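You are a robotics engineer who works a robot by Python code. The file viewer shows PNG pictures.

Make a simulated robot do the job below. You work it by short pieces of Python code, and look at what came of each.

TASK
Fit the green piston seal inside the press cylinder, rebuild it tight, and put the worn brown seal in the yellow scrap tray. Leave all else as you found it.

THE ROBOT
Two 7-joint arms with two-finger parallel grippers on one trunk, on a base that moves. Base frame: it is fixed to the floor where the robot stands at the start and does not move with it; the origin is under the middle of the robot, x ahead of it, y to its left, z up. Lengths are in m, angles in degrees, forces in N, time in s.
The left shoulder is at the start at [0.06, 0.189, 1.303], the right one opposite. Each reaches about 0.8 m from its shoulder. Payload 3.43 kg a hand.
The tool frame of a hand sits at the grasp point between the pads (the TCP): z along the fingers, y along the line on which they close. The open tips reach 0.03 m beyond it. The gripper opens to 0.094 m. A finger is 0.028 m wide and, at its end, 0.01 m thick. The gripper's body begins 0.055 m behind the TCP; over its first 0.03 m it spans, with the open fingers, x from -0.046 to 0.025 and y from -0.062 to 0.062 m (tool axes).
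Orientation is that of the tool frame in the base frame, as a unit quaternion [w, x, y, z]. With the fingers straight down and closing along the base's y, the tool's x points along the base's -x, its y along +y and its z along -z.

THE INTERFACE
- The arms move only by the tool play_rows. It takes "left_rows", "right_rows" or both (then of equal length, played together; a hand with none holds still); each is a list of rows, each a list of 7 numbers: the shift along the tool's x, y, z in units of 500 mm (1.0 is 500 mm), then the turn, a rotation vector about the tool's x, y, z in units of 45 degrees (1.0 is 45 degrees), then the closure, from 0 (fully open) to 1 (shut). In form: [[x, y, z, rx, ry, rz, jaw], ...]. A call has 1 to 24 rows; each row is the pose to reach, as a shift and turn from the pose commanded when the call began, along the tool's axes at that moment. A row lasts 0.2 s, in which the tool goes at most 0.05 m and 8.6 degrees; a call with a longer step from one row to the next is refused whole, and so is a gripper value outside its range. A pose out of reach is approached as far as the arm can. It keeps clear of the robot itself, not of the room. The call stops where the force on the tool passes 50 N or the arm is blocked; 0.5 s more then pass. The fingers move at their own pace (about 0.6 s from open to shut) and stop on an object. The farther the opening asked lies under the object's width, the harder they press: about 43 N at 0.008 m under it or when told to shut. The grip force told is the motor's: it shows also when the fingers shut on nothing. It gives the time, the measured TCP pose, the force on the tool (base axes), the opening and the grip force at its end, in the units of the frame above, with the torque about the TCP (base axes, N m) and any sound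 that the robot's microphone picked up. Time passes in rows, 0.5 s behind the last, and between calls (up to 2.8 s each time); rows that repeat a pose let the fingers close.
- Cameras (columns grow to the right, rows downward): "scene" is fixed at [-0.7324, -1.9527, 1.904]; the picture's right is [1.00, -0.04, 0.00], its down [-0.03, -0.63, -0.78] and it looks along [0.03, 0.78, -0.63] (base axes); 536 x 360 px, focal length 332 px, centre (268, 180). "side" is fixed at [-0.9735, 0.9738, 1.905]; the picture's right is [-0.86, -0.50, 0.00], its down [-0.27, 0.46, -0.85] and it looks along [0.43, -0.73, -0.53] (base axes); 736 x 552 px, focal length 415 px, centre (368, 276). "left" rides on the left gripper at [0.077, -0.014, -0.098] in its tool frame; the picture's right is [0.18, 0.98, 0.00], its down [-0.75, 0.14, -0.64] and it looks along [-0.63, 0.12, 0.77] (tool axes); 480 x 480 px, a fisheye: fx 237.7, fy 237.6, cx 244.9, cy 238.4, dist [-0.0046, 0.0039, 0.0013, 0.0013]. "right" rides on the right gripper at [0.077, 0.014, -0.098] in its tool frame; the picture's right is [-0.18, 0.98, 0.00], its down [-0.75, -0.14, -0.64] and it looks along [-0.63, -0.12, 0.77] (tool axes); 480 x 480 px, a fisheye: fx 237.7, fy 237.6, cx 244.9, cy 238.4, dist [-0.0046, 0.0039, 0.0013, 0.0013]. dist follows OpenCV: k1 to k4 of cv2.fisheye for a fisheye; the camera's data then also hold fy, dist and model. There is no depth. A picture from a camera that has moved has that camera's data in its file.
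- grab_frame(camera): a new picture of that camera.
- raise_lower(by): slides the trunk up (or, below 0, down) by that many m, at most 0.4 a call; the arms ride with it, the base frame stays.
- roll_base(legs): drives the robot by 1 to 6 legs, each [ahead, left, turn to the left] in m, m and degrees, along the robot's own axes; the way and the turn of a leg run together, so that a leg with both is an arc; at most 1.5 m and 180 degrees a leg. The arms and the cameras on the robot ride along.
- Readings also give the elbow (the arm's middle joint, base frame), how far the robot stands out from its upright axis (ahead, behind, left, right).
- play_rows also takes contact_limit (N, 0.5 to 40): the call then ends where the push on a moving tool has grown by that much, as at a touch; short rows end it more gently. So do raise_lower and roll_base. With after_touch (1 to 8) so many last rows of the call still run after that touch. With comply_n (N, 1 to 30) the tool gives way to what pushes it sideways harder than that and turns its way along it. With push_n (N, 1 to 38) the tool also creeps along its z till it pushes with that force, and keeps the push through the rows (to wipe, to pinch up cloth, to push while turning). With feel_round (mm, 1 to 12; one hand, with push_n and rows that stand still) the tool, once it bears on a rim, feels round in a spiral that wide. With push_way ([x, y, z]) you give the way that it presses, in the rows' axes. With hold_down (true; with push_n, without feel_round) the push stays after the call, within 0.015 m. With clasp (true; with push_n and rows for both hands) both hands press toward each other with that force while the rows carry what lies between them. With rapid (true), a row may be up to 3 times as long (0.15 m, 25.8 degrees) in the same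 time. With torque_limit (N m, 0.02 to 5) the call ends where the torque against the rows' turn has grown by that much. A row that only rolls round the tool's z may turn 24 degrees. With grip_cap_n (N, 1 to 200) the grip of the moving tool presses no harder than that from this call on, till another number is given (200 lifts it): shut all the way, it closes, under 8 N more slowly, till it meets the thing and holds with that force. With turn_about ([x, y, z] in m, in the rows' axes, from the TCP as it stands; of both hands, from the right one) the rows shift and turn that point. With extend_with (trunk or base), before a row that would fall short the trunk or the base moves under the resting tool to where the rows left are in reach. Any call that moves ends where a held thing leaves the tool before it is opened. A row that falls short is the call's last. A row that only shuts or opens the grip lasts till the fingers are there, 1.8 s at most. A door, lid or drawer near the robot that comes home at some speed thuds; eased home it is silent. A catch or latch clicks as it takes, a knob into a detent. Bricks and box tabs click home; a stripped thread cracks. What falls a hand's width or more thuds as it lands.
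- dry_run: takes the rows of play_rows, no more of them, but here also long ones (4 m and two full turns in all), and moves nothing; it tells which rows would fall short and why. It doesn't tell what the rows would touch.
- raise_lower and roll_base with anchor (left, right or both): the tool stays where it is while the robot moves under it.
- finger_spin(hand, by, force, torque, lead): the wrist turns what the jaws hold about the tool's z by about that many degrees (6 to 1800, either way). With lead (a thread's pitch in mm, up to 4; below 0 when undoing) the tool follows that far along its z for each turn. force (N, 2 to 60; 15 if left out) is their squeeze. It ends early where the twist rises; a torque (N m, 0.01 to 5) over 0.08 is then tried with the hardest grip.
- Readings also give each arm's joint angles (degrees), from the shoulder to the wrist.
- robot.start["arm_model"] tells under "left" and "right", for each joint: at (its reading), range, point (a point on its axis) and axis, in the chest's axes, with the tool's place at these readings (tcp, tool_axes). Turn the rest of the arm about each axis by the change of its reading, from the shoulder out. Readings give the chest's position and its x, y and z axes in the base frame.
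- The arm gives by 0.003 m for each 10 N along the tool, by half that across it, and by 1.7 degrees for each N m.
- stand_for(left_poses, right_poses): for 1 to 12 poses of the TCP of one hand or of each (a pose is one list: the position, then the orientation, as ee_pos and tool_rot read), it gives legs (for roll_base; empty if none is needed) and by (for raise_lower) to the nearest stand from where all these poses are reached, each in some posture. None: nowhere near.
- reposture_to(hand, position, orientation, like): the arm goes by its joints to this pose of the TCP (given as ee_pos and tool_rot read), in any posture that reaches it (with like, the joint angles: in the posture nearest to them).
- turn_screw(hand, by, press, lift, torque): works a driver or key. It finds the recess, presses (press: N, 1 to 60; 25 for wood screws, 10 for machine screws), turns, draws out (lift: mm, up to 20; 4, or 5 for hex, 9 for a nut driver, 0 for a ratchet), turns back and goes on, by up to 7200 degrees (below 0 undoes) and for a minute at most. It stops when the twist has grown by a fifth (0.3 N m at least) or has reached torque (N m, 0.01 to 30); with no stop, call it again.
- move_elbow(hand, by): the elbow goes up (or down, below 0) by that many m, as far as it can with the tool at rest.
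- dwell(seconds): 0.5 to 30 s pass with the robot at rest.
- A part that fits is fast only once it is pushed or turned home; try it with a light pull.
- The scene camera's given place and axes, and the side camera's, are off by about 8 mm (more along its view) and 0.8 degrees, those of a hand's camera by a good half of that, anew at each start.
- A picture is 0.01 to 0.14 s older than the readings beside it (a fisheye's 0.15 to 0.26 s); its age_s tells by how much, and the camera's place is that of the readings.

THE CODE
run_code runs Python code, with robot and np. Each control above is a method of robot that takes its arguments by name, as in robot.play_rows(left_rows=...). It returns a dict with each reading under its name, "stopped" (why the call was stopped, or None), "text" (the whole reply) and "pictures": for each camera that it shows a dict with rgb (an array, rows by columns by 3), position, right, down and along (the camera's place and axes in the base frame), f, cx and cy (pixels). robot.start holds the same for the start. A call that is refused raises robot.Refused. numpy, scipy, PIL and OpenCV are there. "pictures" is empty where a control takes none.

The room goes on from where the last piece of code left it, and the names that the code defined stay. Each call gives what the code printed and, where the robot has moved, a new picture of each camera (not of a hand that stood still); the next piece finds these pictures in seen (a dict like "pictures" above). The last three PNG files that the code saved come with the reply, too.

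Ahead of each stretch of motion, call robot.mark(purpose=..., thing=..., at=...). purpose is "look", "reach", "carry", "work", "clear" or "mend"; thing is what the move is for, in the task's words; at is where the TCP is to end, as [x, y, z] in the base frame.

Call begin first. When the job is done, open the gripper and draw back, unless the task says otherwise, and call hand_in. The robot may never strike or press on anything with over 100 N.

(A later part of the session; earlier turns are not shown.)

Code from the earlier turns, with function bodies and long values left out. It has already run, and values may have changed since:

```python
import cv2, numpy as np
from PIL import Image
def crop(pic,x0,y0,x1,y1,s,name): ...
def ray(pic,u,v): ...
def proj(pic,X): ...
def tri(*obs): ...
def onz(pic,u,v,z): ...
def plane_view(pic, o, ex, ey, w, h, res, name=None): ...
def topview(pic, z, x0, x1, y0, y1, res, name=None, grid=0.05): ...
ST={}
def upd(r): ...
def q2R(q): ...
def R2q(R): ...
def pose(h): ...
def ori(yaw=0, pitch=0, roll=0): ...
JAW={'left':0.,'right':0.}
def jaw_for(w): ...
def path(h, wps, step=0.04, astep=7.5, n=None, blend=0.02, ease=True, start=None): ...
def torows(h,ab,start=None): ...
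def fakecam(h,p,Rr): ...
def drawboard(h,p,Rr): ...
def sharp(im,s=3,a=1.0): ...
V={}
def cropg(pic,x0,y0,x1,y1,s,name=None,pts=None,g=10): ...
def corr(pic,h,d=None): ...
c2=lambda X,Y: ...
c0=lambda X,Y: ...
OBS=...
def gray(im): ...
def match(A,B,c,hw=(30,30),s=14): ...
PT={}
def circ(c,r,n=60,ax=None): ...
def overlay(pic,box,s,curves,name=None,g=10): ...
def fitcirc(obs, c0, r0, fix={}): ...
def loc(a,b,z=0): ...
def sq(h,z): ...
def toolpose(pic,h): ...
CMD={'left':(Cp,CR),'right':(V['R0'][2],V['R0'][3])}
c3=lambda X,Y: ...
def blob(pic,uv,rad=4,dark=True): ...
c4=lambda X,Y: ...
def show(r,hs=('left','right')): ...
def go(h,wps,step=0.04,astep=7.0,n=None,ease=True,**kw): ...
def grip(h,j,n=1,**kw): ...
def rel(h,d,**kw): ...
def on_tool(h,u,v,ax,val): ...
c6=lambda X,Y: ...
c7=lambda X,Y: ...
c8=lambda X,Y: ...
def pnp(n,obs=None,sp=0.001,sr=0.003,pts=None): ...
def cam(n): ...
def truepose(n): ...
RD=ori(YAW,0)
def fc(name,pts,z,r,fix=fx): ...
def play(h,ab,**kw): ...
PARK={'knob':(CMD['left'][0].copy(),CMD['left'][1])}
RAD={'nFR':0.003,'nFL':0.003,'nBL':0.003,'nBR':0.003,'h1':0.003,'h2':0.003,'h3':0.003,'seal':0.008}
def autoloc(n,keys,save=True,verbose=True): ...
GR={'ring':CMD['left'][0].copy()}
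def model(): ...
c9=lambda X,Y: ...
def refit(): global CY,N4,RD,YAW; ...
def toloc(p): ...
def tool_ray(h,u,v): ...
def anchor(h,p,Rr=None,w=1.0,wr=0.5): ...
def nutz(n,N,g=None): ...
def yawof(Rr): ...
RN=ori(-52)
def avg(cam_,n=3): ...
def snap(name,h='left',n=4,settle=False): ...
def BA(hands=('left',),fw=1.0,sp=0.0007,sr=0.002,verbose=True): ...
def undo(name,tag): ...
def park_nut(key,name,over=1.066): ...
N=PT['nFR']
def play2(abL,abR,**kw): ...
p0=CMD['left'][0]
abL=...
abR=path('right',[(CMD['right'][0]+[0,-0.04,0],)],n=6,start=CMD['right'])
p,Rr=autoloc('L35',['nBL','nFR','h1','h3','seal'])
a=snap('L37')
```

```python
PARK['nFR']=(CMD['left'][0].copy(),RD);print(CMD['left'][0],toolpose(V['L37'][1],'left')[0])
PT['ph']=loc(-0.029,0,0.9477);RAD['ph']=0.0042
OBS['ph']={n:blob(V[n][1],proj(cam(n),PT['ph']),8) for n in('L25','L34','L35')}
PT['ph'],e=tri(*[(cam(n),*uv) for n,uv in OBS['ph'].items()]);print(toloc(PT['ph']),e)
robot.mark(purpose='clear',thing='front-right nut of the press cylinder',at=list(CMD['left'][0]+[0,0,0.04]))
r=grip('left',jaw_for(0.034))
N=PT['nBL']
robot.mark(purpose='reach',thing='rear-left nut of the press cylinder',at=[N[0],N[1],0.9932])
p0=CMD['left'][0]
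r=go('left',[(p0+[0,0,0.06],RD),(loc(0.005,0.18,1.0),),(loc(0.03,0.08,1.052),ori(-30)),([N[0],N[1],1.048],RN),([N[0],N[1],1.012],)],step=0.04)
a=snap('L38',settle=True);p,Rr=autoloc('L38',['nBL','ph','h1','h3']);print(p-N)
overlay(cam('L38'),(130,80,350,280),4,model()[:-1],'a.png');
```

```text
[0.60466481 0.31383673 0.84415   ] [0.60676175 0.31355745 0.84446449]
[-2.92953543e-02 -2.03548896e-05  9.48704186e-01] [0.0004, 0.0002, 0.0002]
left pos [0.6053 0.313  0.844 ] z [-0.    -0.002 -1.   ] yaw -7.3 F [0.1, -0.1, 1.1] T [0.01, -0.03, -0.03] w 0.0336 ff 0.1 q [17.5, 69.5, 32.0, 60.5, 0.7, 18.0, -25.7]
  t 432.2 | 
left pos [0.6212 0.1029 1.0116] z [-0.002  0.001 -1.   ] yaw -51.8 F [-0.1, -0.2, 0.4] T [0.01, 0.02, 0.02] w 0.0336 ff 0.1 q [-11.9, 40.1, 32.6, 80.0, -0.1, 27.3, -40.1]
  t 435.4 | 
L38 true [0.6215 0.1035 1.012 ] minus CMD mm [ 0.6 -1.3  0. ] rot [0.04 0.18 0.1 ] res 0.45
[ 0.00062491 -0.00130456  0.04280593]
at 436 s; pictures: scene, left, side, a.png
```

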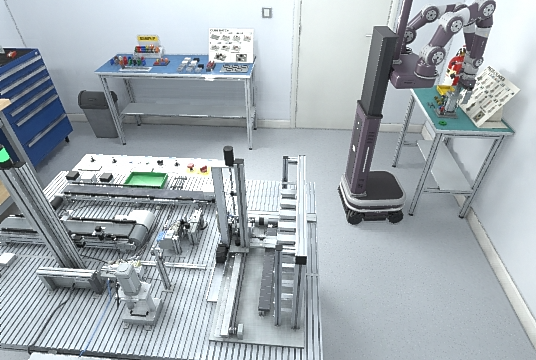

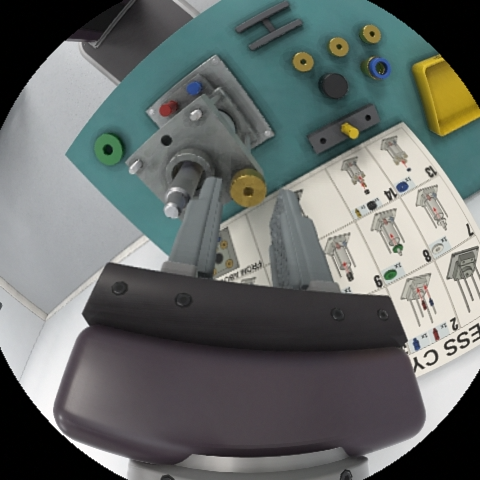

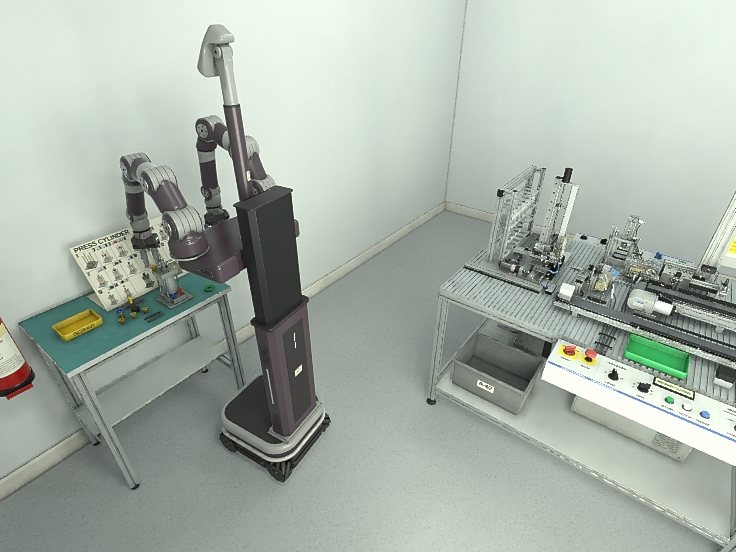

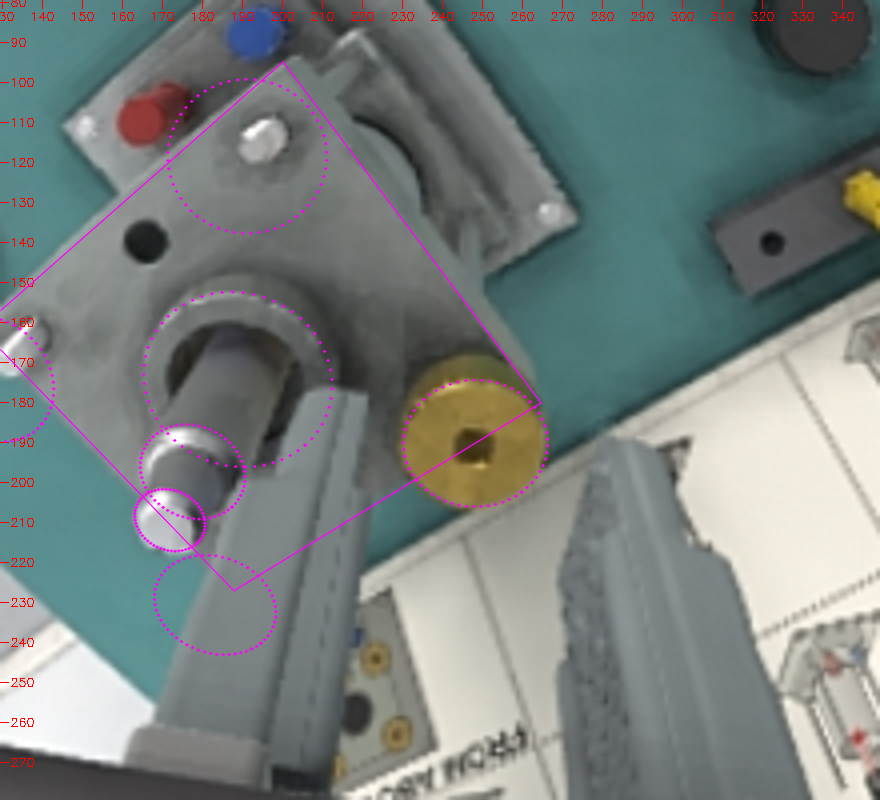

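```python
anchor('left',p,Rr,w=0.85,wr=0.6)
r=go('left',[([N[0],N[1],1.003],RN),([N[0],N[1],0.9935],RN)],step=0.009)
a=snap('L39',settle=True);p,Rr=autoloc('L39',['nBL','ph','h1','h3']);print(ST.get('left_mean force'),p-N)
if np.linalg.norm((p-N)[:2])<0.0014 and abs(p[2]-0.9934)<0.0012 and abs(ST['left_mean force'][2])<1: r=undo('rear-left','L40')
```

```text
left pos [0.6205 0.1054 0.9951] z [ 0.  0. -1.] yaw -51.8 F [-0.2, -0.3, 0.0] T [0.0, -0.02, -0.01] w 0.0336 ff 0.2 q [-11.6, 42.6, 33.2, 78.7, -0.1, 25.5, -40.2]
  t 437.6 | 
L39 true [0.6206 0.1057 0.9944] minus CMD mm [-0.2  0.8  0.9] rot [-0.05  0.21  0.07] res 0.49
[-0.24, 0.1, 0.17] [-0.00020966  0.00080938  0.02513315]
left pos [0.6203 0.1061 0.997 ] z [-0.004  0.012 -1.   ] yaw 138.9 F [0.4, 0.3, 0.0] T [0.04, 0.0, -0.01] w 0.0356 ff 0.1 q [-11.9, 41.8, 34.1, 77.7, -1.3, 26.9, 151.9]
  t 507.6 | fingers rolled: -1090.0 ; strokes: 7
left pos [0.6196 0.1036 1.0037] z [-0.014  0.014 -1.   ] yaw 139.0 F [-0.1, 0.4, -1.5] T [0.06, -0.01, 0.02] w 0.0225 ff 16.3 q [-12.0, 41.1, 33.9, 77.7, -1.4, 28.2, 152.2]
  t 547.0 | fingers rolled: -540.0 ; strokes: 4 ; stopped: it has come off its thread and is still held
at 547 s; pictures: scene, left, side, a.png
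```

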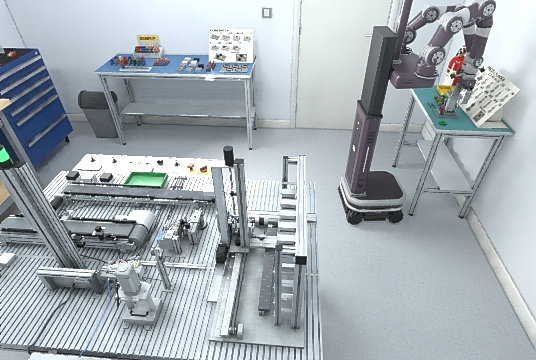

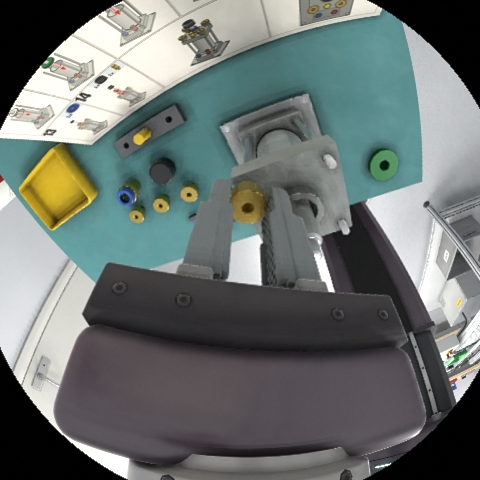

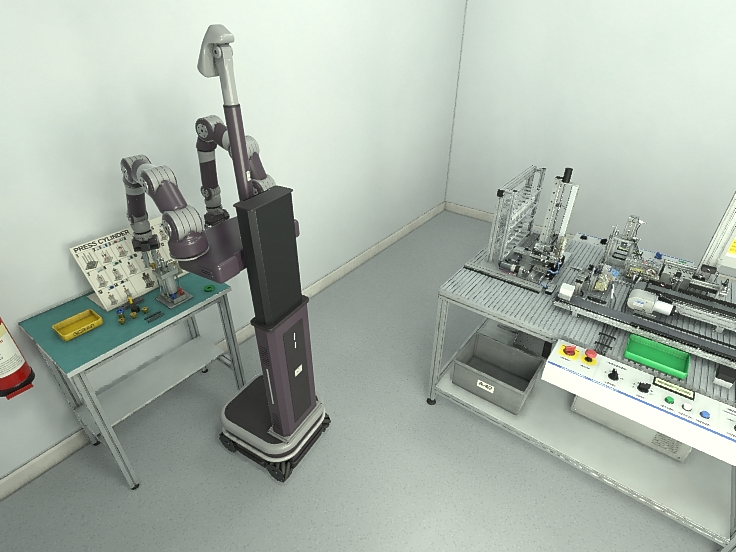

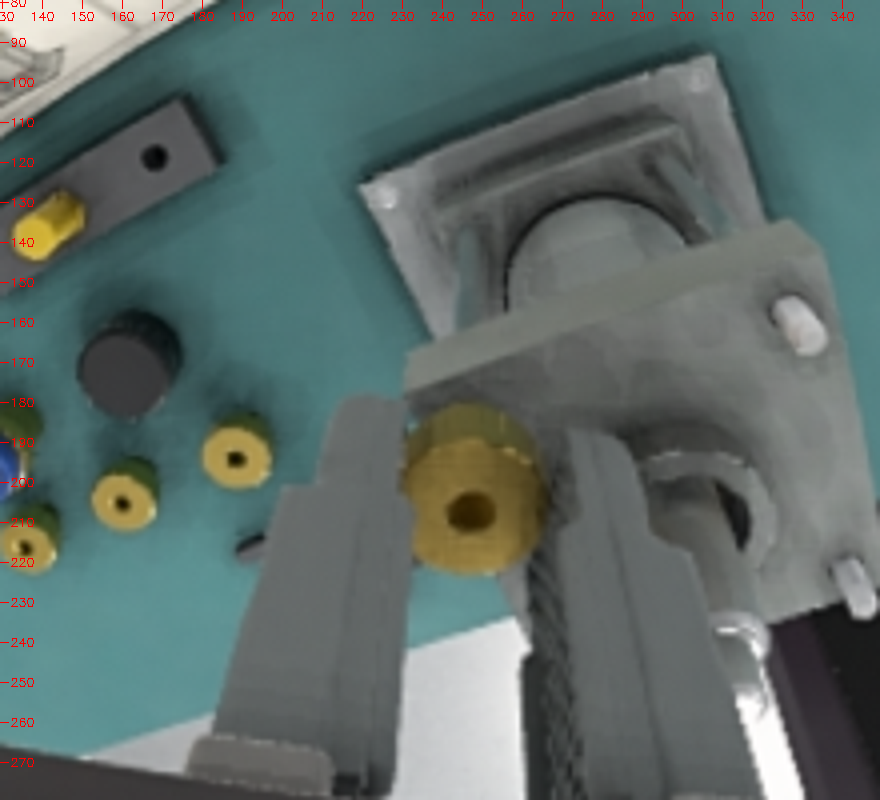

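```python
r=park_nut('nBL','rear-left',over=1.05)
a=snap('L41');cropg(a,130,80,350,280,3,'a.png');
```

```text
left pos [0.6105 0.3669 0.8582] z [ 0.     0.002 -1.   ] yaw -6.9 F [-0.6, 0.9, -0.3] T [-0.02, 0.01, -0.02] w 0.0225 ff 17.1 q [23.6, 69.8, 30.5, 56.7, -0.2, 23.0, -30.4]
  t 552.8 | 
left pos [0.6107 0.3658 0.844 ] z [ 0.     0.002 -1.   ] yaw -6.9 F [-0.7, 0.1, 0.2] T [0.03, 0.01, -0.02] w 0.0225 ff 15.8 q [23.5, 72.8, 29.6, 54.4, -0.2, 23.1, -30.3]
  t 554.5 | stopped in row 6 (left hand): the force on the tool changed by as much as was asked; the commanded pose now lies on the row's line, as far along as the tool got
at 555 s; pictures: scene, left, side, a.png
```

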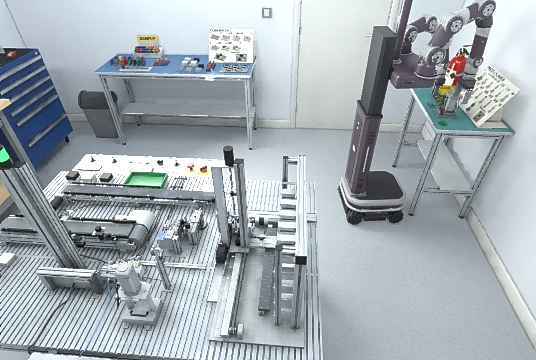

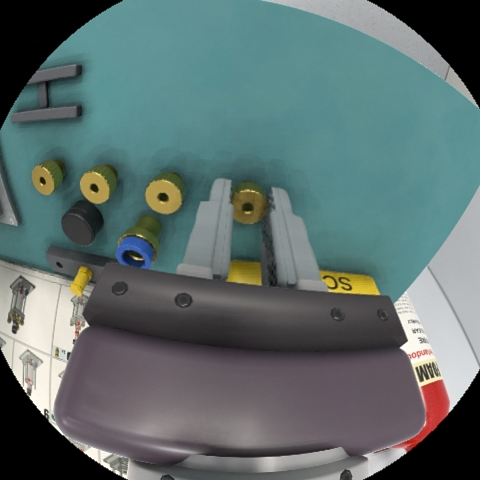

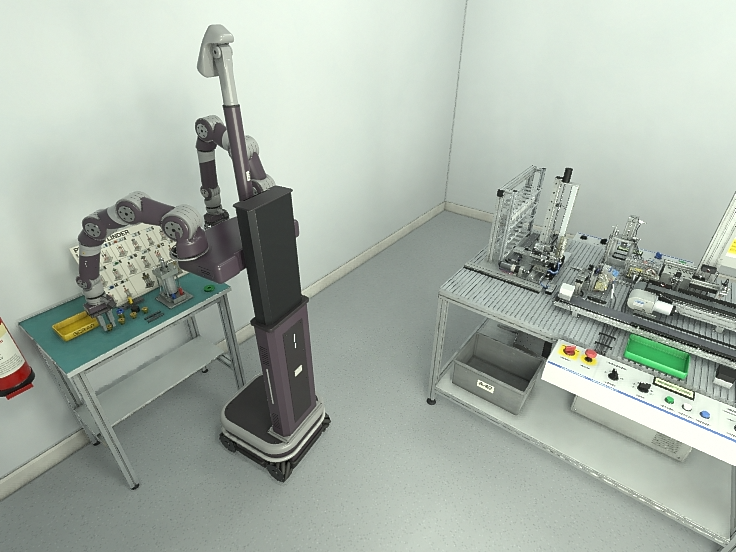

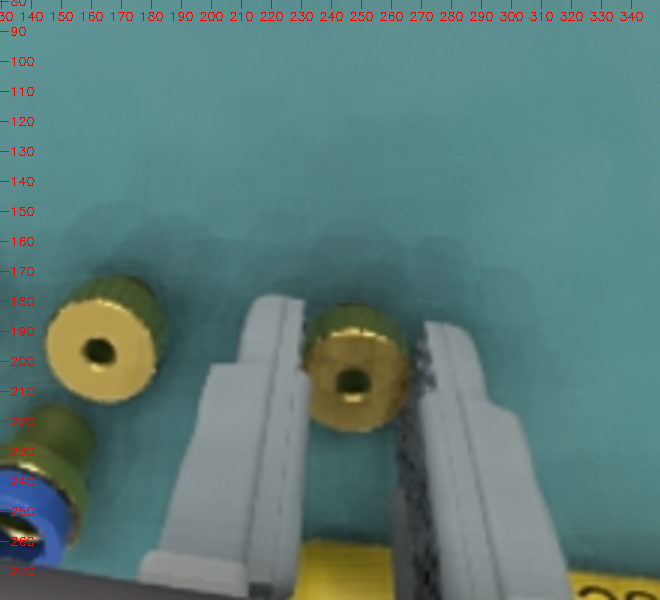

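```python
PARK['nBL']=(CMD['left'][0].copy(),RD);print(CMD['left'][0],toolpose(V['L41'][1],'left')[0])
anchor('left',(toolpose(V['L41'][1],'left')[0]+pose('left')[0])/2,pose('left')[1])
robot.mark(purpose='clear',thing='rear-left nut of the press cylinder',at=list(CMD['left'][0]+[0,0,0.04]))
r=grip('left',jaw_for(0.034))
robot.mark(purpose='reach',thing='end cap of the press cylinder',at=list(loc(0,0,0.965)))
p0=CMD['left'][0]
r=go('left',[(p0+[0,0,0.06],RD),(loc(-0.005,0.2,1.0),RD,jaw_for(0.06)),(loc(0,0.09,1.055),RD,0),(loc(0,0.01,1.052),),(loc(0,0,1.035),),(loc(0,0,1.0),)],step=0.04)
a=snap('L42',settle=True);p,Rr=autoloc('L42',['ph','h1','h3','seal']);print(toloc(p))
def model(): return [circ(loc(0,0,z),r) for z,r in[(1.0045,0.005),(0.9915,0.008),(0.9597,0.017)]]+[sq(0.039,0.948)]+[circ(loc(a_,b_,0.962),0.003) for a_ in(-.03,.03) for b_ in(-.03,.03)]
overlay(cam('L42'),(150,100,350,280),5,model(),'a.png');
```

```text
[0.61079219 0.36345986 0.844     ] [0.61192959 0.36549967 0.84399822]
left pos [0.6105 0.3658 0.8437] z [-0.002  0.    -1.   ] yaw -6.9 F [0.0, 0.0, -0.3] T [-0.01, 0.01, -0.01] w 0.0336 ff 0.0 q [23.5, 72.8, 29.7, 54.4, -0.2, 23.0, -30.3]
  t 555.1 | 
left pos [0.5862 0.0782 0.9999] z [-0.002 -0.002 -1.   ] yaw -7.2 F [-0.5, 0.2, 0.5] T [0.02, 0.0, -0.01] w 0.094 ff 0.0 q [-16.4, 36.9, 37.6, 83.3, 0.3, 22.1, 8.8]
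  t 558.9 | 
L42 true [0.5865 0.0785 0.9989] minus CMD mm [-0.8 -0.5 -1.1] rot [-0.17  0.18 -0.07] res 0.24
[-6.91704539e-04 -6.32003787e-04  9.98868118e-01]
at 559 s; pictures: scene, left, side, a.png
```

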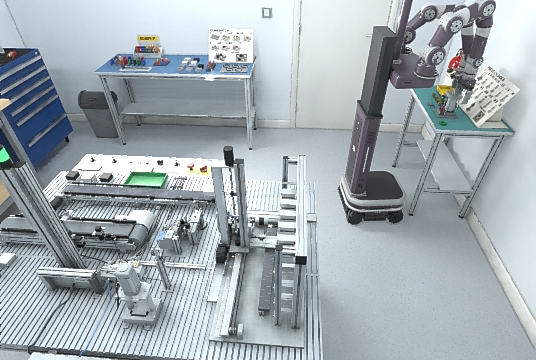

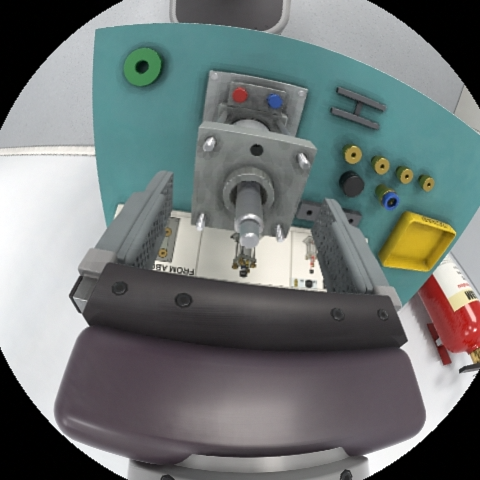

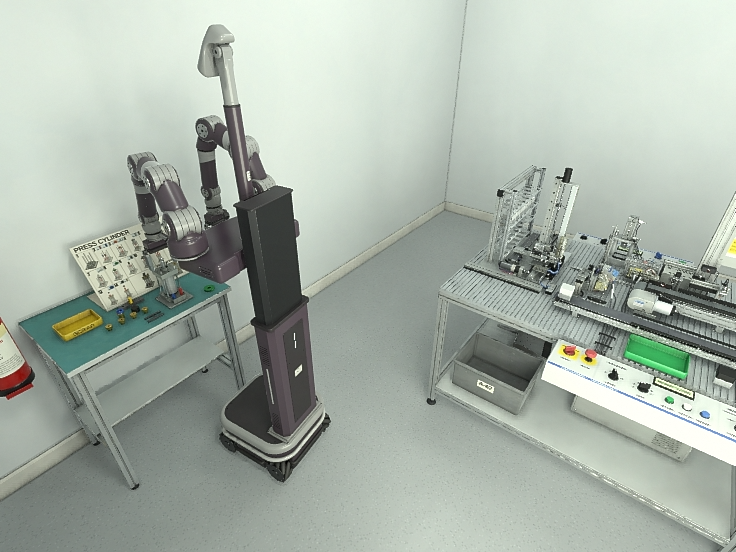

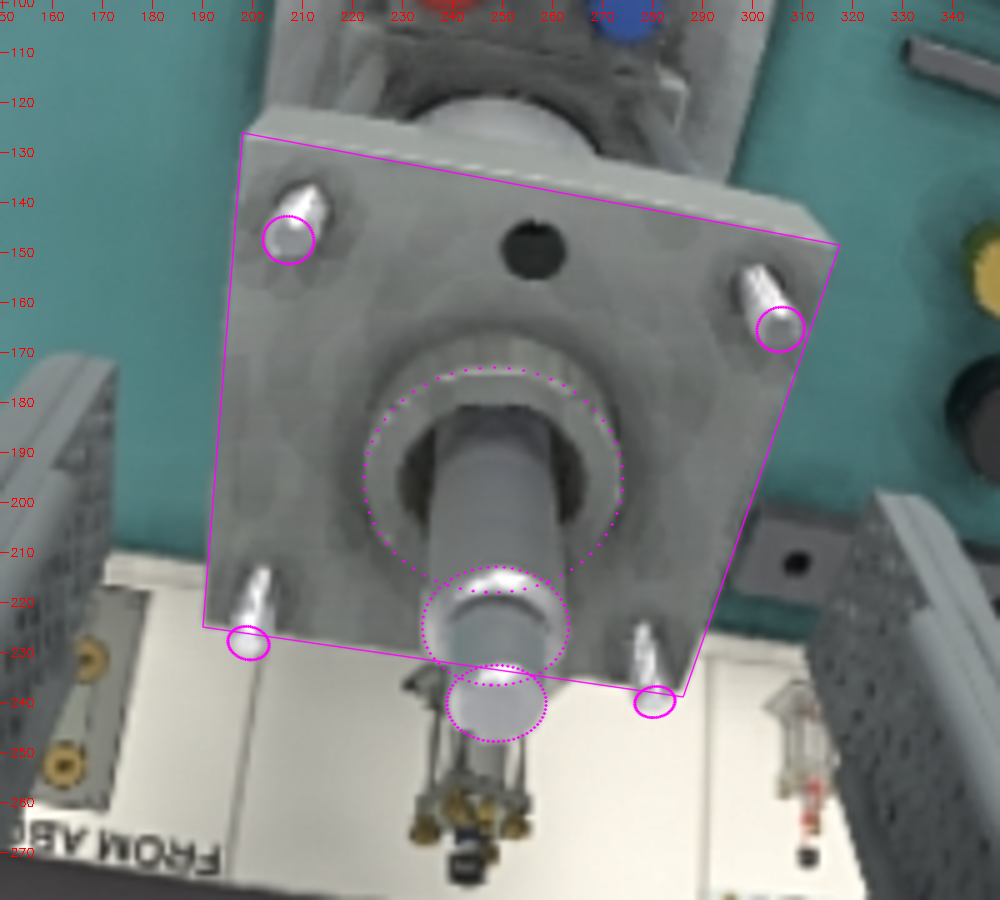

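```python
anchor('left',p,Rr,w=0.8,wr=0.6)
r=go('left',[(loc(0,0,0.98),RD,jaw_for(0.09)),(loc(0,0,0.9645),RD,jaw_for(0.088))],step=0.013)
r=grip('left',1.0,n=2,grip_cap_n=30)
a=snap('L43',settle=True);p,Rr=autoloc('L43',['ph','seal']);print(toloc(p),ST['left_mean force'],ST['left_wrist_torque'])
overlay(cam('L43'),(150,110,350,290),5,model(),'a.png');
```

```text
left pos [0.5864 0.0773 0.966 ] z [-0.002  0.    -1.   ] yaw -7.2 F [-0.1, 0.3, 0.2] T [-0.01, -0.02, 0.02] w 0.0877 ff 0.0 q [-16.5, 42.6, 38.3, 79.6, 0.1, 19.5, 9.1]
  t 560.8 | 
left pos [0.5873 0.0788 0.9644] z [ 0.002  0.002 -1.   ] yaw -7.2 F [0.4, -0.9, -0.9] T [0.02, -0.01, -0.05] w 0.0777 ff 25.9 q [-16.4, 42.6, 38.4, 79.7, -0.3, 19.2, 9.4]
  t 562.6 | 
L43 true [0.5872 0.0792 0.9647] minus CMD mm [-0.1  0.2  0.2] rot [-0.06 -0.03  0.13] res 0.19
[-1.32571818e-04  2.17409388e-04  9.64693093e-01] [-0.71, 0.51, -0.28] [0.0, 0.05, -0.02]
at 563 s; pictures: scene, left, side, a.png
```

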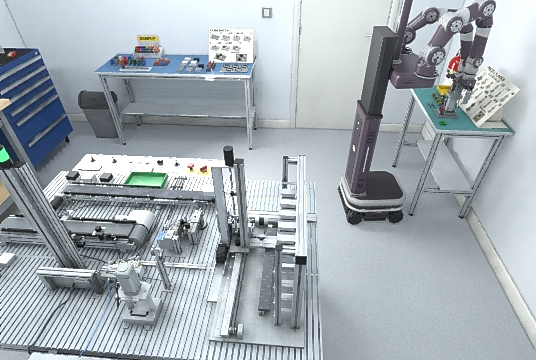

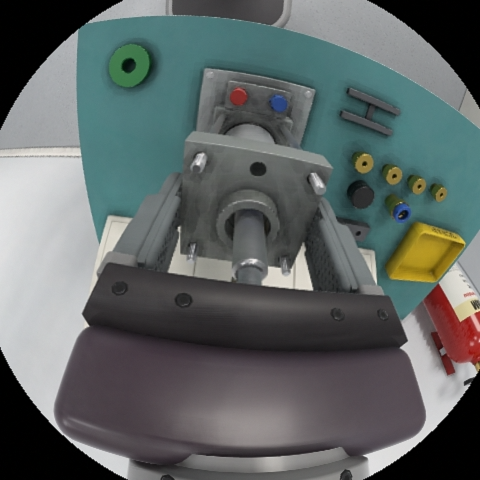

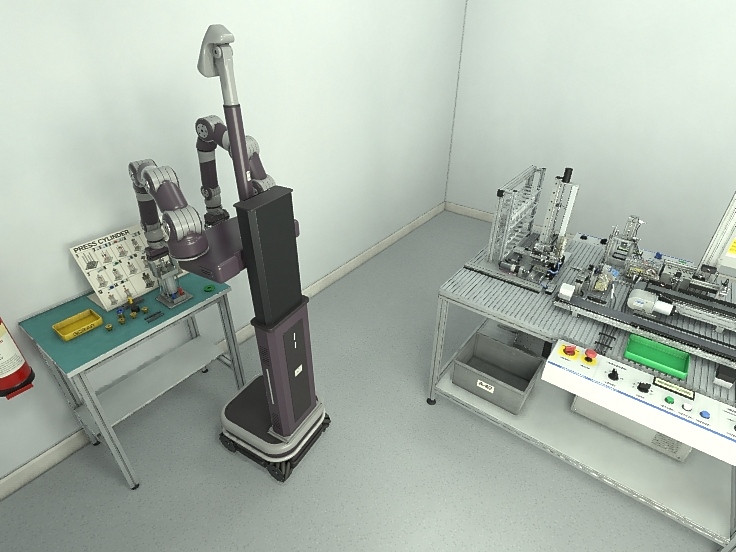

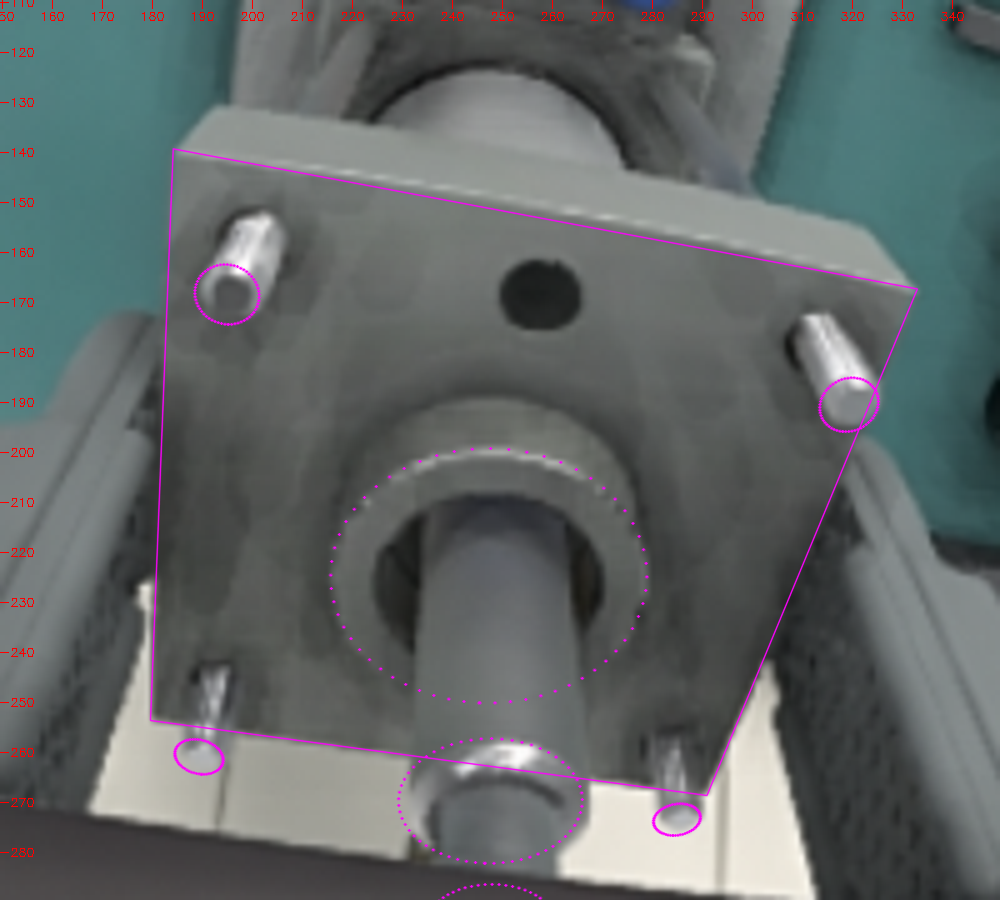

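```python
GR['cap']=(CMD['left'][0].copy(),truepose('L43'))
robot.mark(purpose='carry',thing='end cap of the press cylinder',at=list(loc(-0.005,0.37,0.84)))
r=rel('left',[0,0,0.044],n=9,ease=False,contact_limit=14)
a=snap('L44');b=snap('R4','right')
if not r['stopped']:
    r=rel('left',[0,0,0.06],step=0.018)
    a=snap('L45');b=snap('R5','right')
Image.fromarray(np.hstack([cropg(V['R4'][1],360,120,480,300,5),cropg(b,360,120,480,300,5)])).save('a.png')
cropg(V['L44'][1],150,110,350,290,4,'b.png');
```

```text
left pos [0.5865 0.0795 1.0106] z [ 0.004  0.002 -1.   ] yaw -7.2 F [0.5, -0.5, -3.1] T [0.0, -0.01, -0.04] w 0.0777 ff 26.1 q [-16.4, 35.1, 37.3, 84.4, -0.3, 23.0, 9.3]
  t 565.4 | 
left pos [0.5883 0.0777 1.0706] z [ 0.004  0.002 -1.   ] yaw -7.2 F [-0.9, -0.3, -4.1] T [-0.01, -0.02, -0.03] w 0.0777 ff 26.3 q [-16.6, 26.9, 34.6, 88.7, -0.2, 29.6, 9.5]
  t 566.8 |
at 567 s; pictures: scene, left, side, a.png, b.png
```

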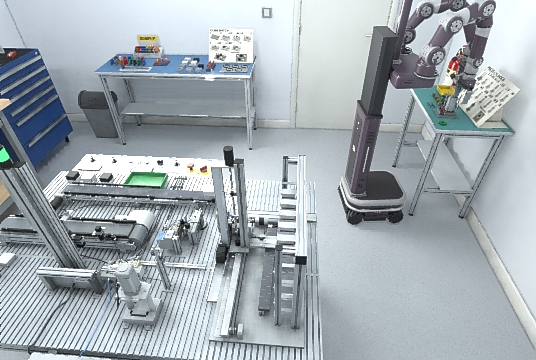

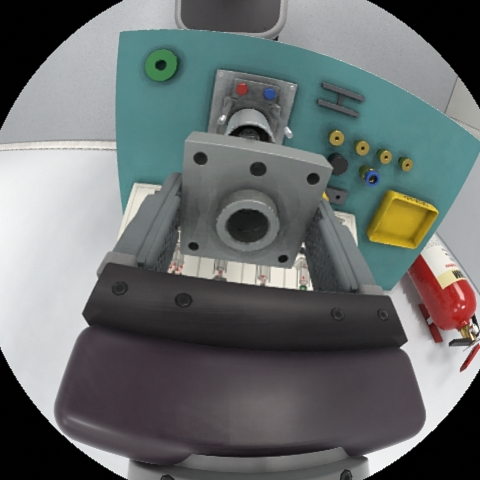

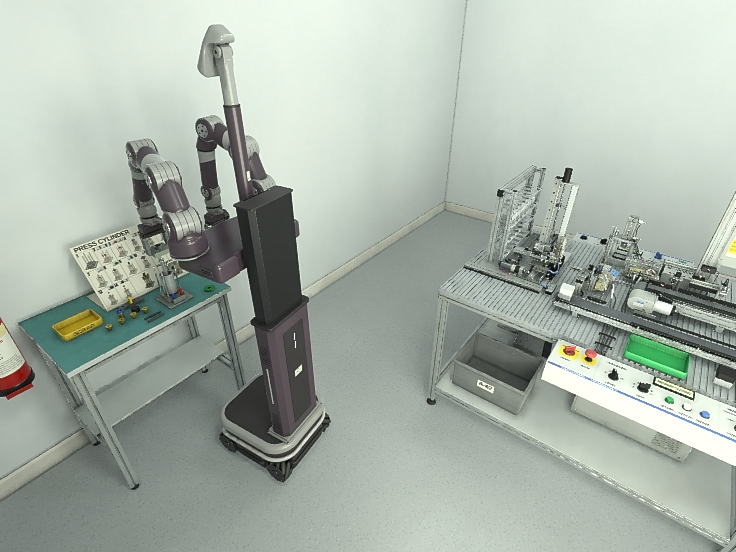

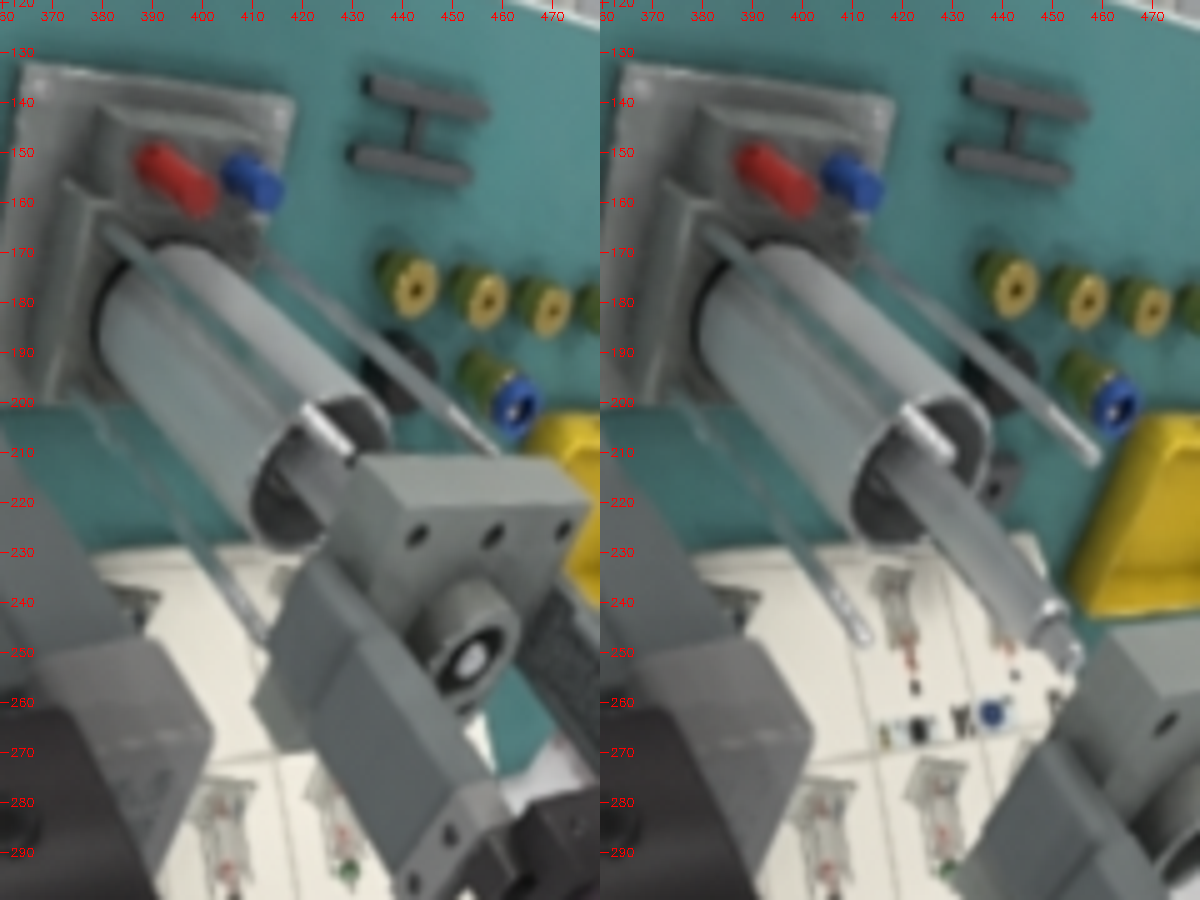

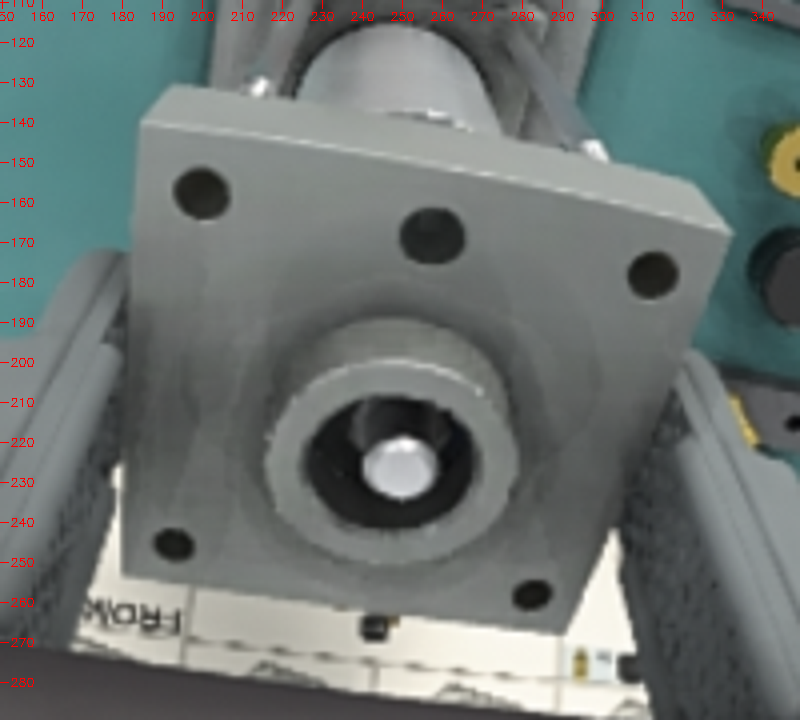

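```python
CP=loc(-0.008,0.372,0.855)
r=go('left',[(loc(0,0.08,1.07),RD),(loc(-0.005,0.25,1.01),),(loc(-0.008,0.372,0.92),),(CP,)],step=0.035)
if not r['stopped']: r=rel('left',[0,0,-0.028],n=8,ease=False,contact_limit=3.5)
a=snap('L46');cropg(a,130,80,350,300,4,'a.png');
```

```text
left pos [0.6261 0.4483 0.8573] z [ 0.004 -0.    -1.   ] yaw -7.2 F [0.4, -0.4, -3.0] T [-0.02, 0.02, 0.0] w 0.0777 ff 26.1 q [31.7, 81.0, 20.5, 43.8, 0.2, 34.5, -39.2]
  t 570.9 | 
left pos [0.6246 0.4488 0.8405] z [ 0.002 -0.    -1.   ] yaw -7.2 F [0.5, 0.5, -2.2] T [-0.01, 0.01, -0.02] w 0.0777 ff 26.1 q [31.9, 85.3, 18.7, 40.6, 0.2, 35.2, -39.3]
  t 572.7 | stopped in row 7 (left hand): the force on the tool changed by as much as was asked; the commanded pose now lies on the row's line, as far along as the tool got
at 573 s; pictures: scene, left, side, a.png
```

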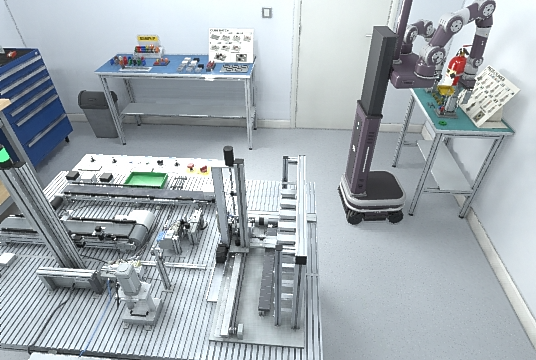

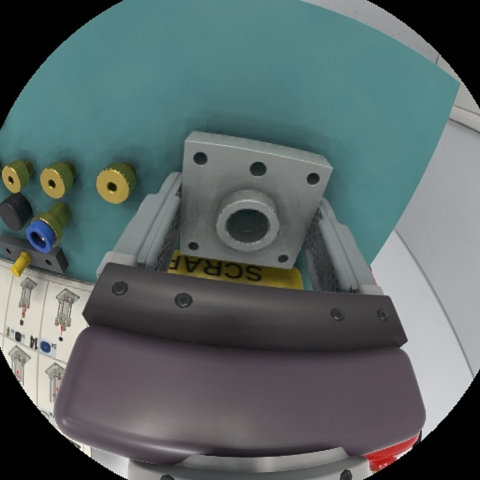

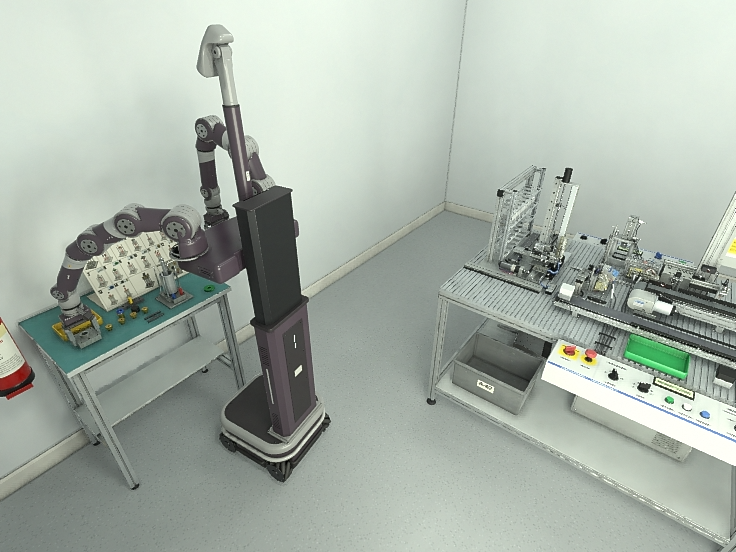

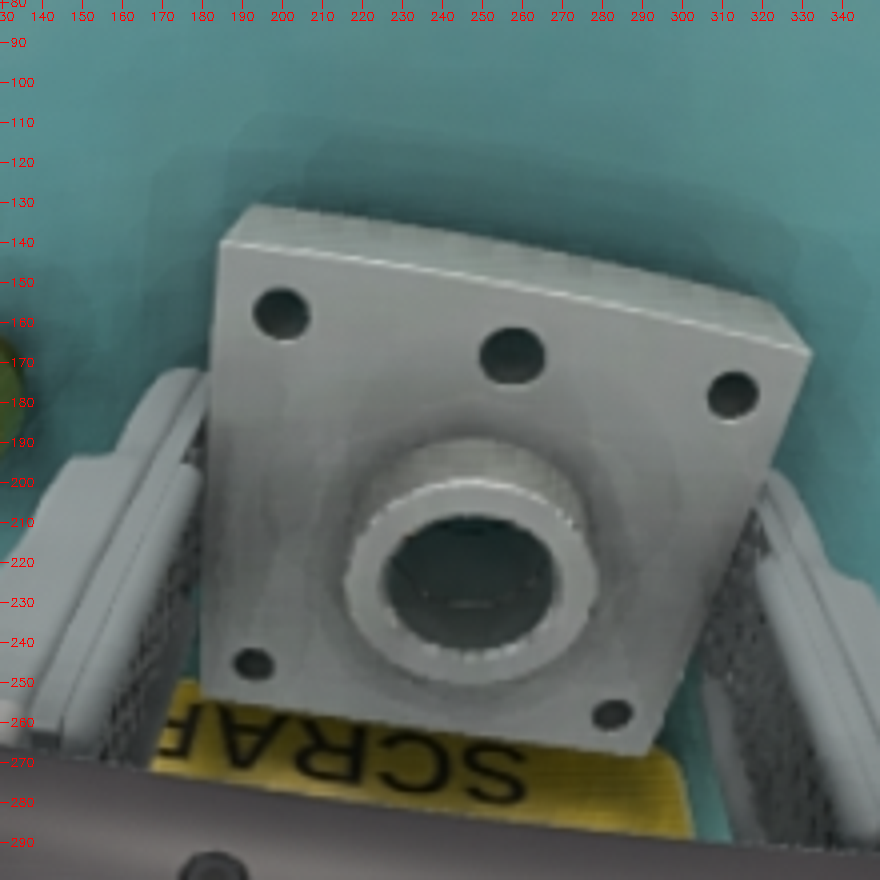

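```python
robot.mark(purpose='clear',thing='end cap of the press cylinder',at=list(CMD['left'][0]+[0,0,0.05]))
p0=CMD['left'][0]-[0,0,0.0007]
r=play('left',[(p0,RD,1.0),(p0,RD,0.0),(p0,RD,0.0)]);show(r,('left',))
PARK['cap']=(CMD['left'][0].copy(),RD);print(CMD['left'][0],toolpose(V['L46'][1],'left')[0])
robot.mark(purpose='reach',thing='piston rod of the press cylinder',at=list(loc(0,0,1.0)))
r=go('left',[(p0+[0,0,0.06],RD),(loc(-0.005,0.25,1.0),RD,jaw_for(0.07)),(loc(0,0.09,1.06),RD,jaw_for(0.05)),(loc(0,0.01,1.06),),(loc(0,0,1.045),)],step=0.04)
a=snap('L47',settle=True);p,Rr=autoloc('L47',['h1','h3','seal']);print(toloc(p))
def model(): return [circ(loc(0,0,z),r) for z,r in[(1.0045,0.005),(0.9915,0.008),(0.929,0.028),(0.929,0.0255)]]+[circ(loc(a_,b_,0.9618),0.003) for a_ in(-.03,.03) for b_ in(-.03,.03)]
overlay(cam('L47'),(190,100,310,220),8,model(),'a.png');
im=cropg(a,190,100,310,220,8);Image.fromarray((255*(im/255.)**0.5).astype(np.uint8)).save('b.png')
```

```text
left pos [0.6245 0.4488 0.8402] z [-0.    -0.002 -1.   ] yaw -7.2 F [0.6, 0.3, 0.3] T [0.01, -0.01, 0.02] w 0.0937 ff 0.1 q [31.9, 85.5, 18.6, 40.4, 0.2, 35.3, -39.4]
  t 573.6 | 
[0.62588688 0.44907311 0.839775  ] [0.62668766 0.44947842 0.84013595]
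left pos [0.5866 0.0778 1.045 ] z [ 0.002 -0.    -1.   ] yaw -7.0 F [-0.2, -0.9, 0.8] T [0.01, -0.01, 0.02] w 0.0497 ff 0.1 q [-16.6, 29.9, 36.3, 87.0, -0.2, 26.6, 9.6]
  t 577.6 | 
L47 true [0.5869 0.0777 1.0444] minus CMD mm [-0.4 -1.3 -0.6] rot [-0.08 -0.07  0.09] res 6.67
[-2.25348280e-04 -1.37805523e-03  1.04443449e+00]
at 578 s; pictures: scene, left, side, a.png, b.png
```

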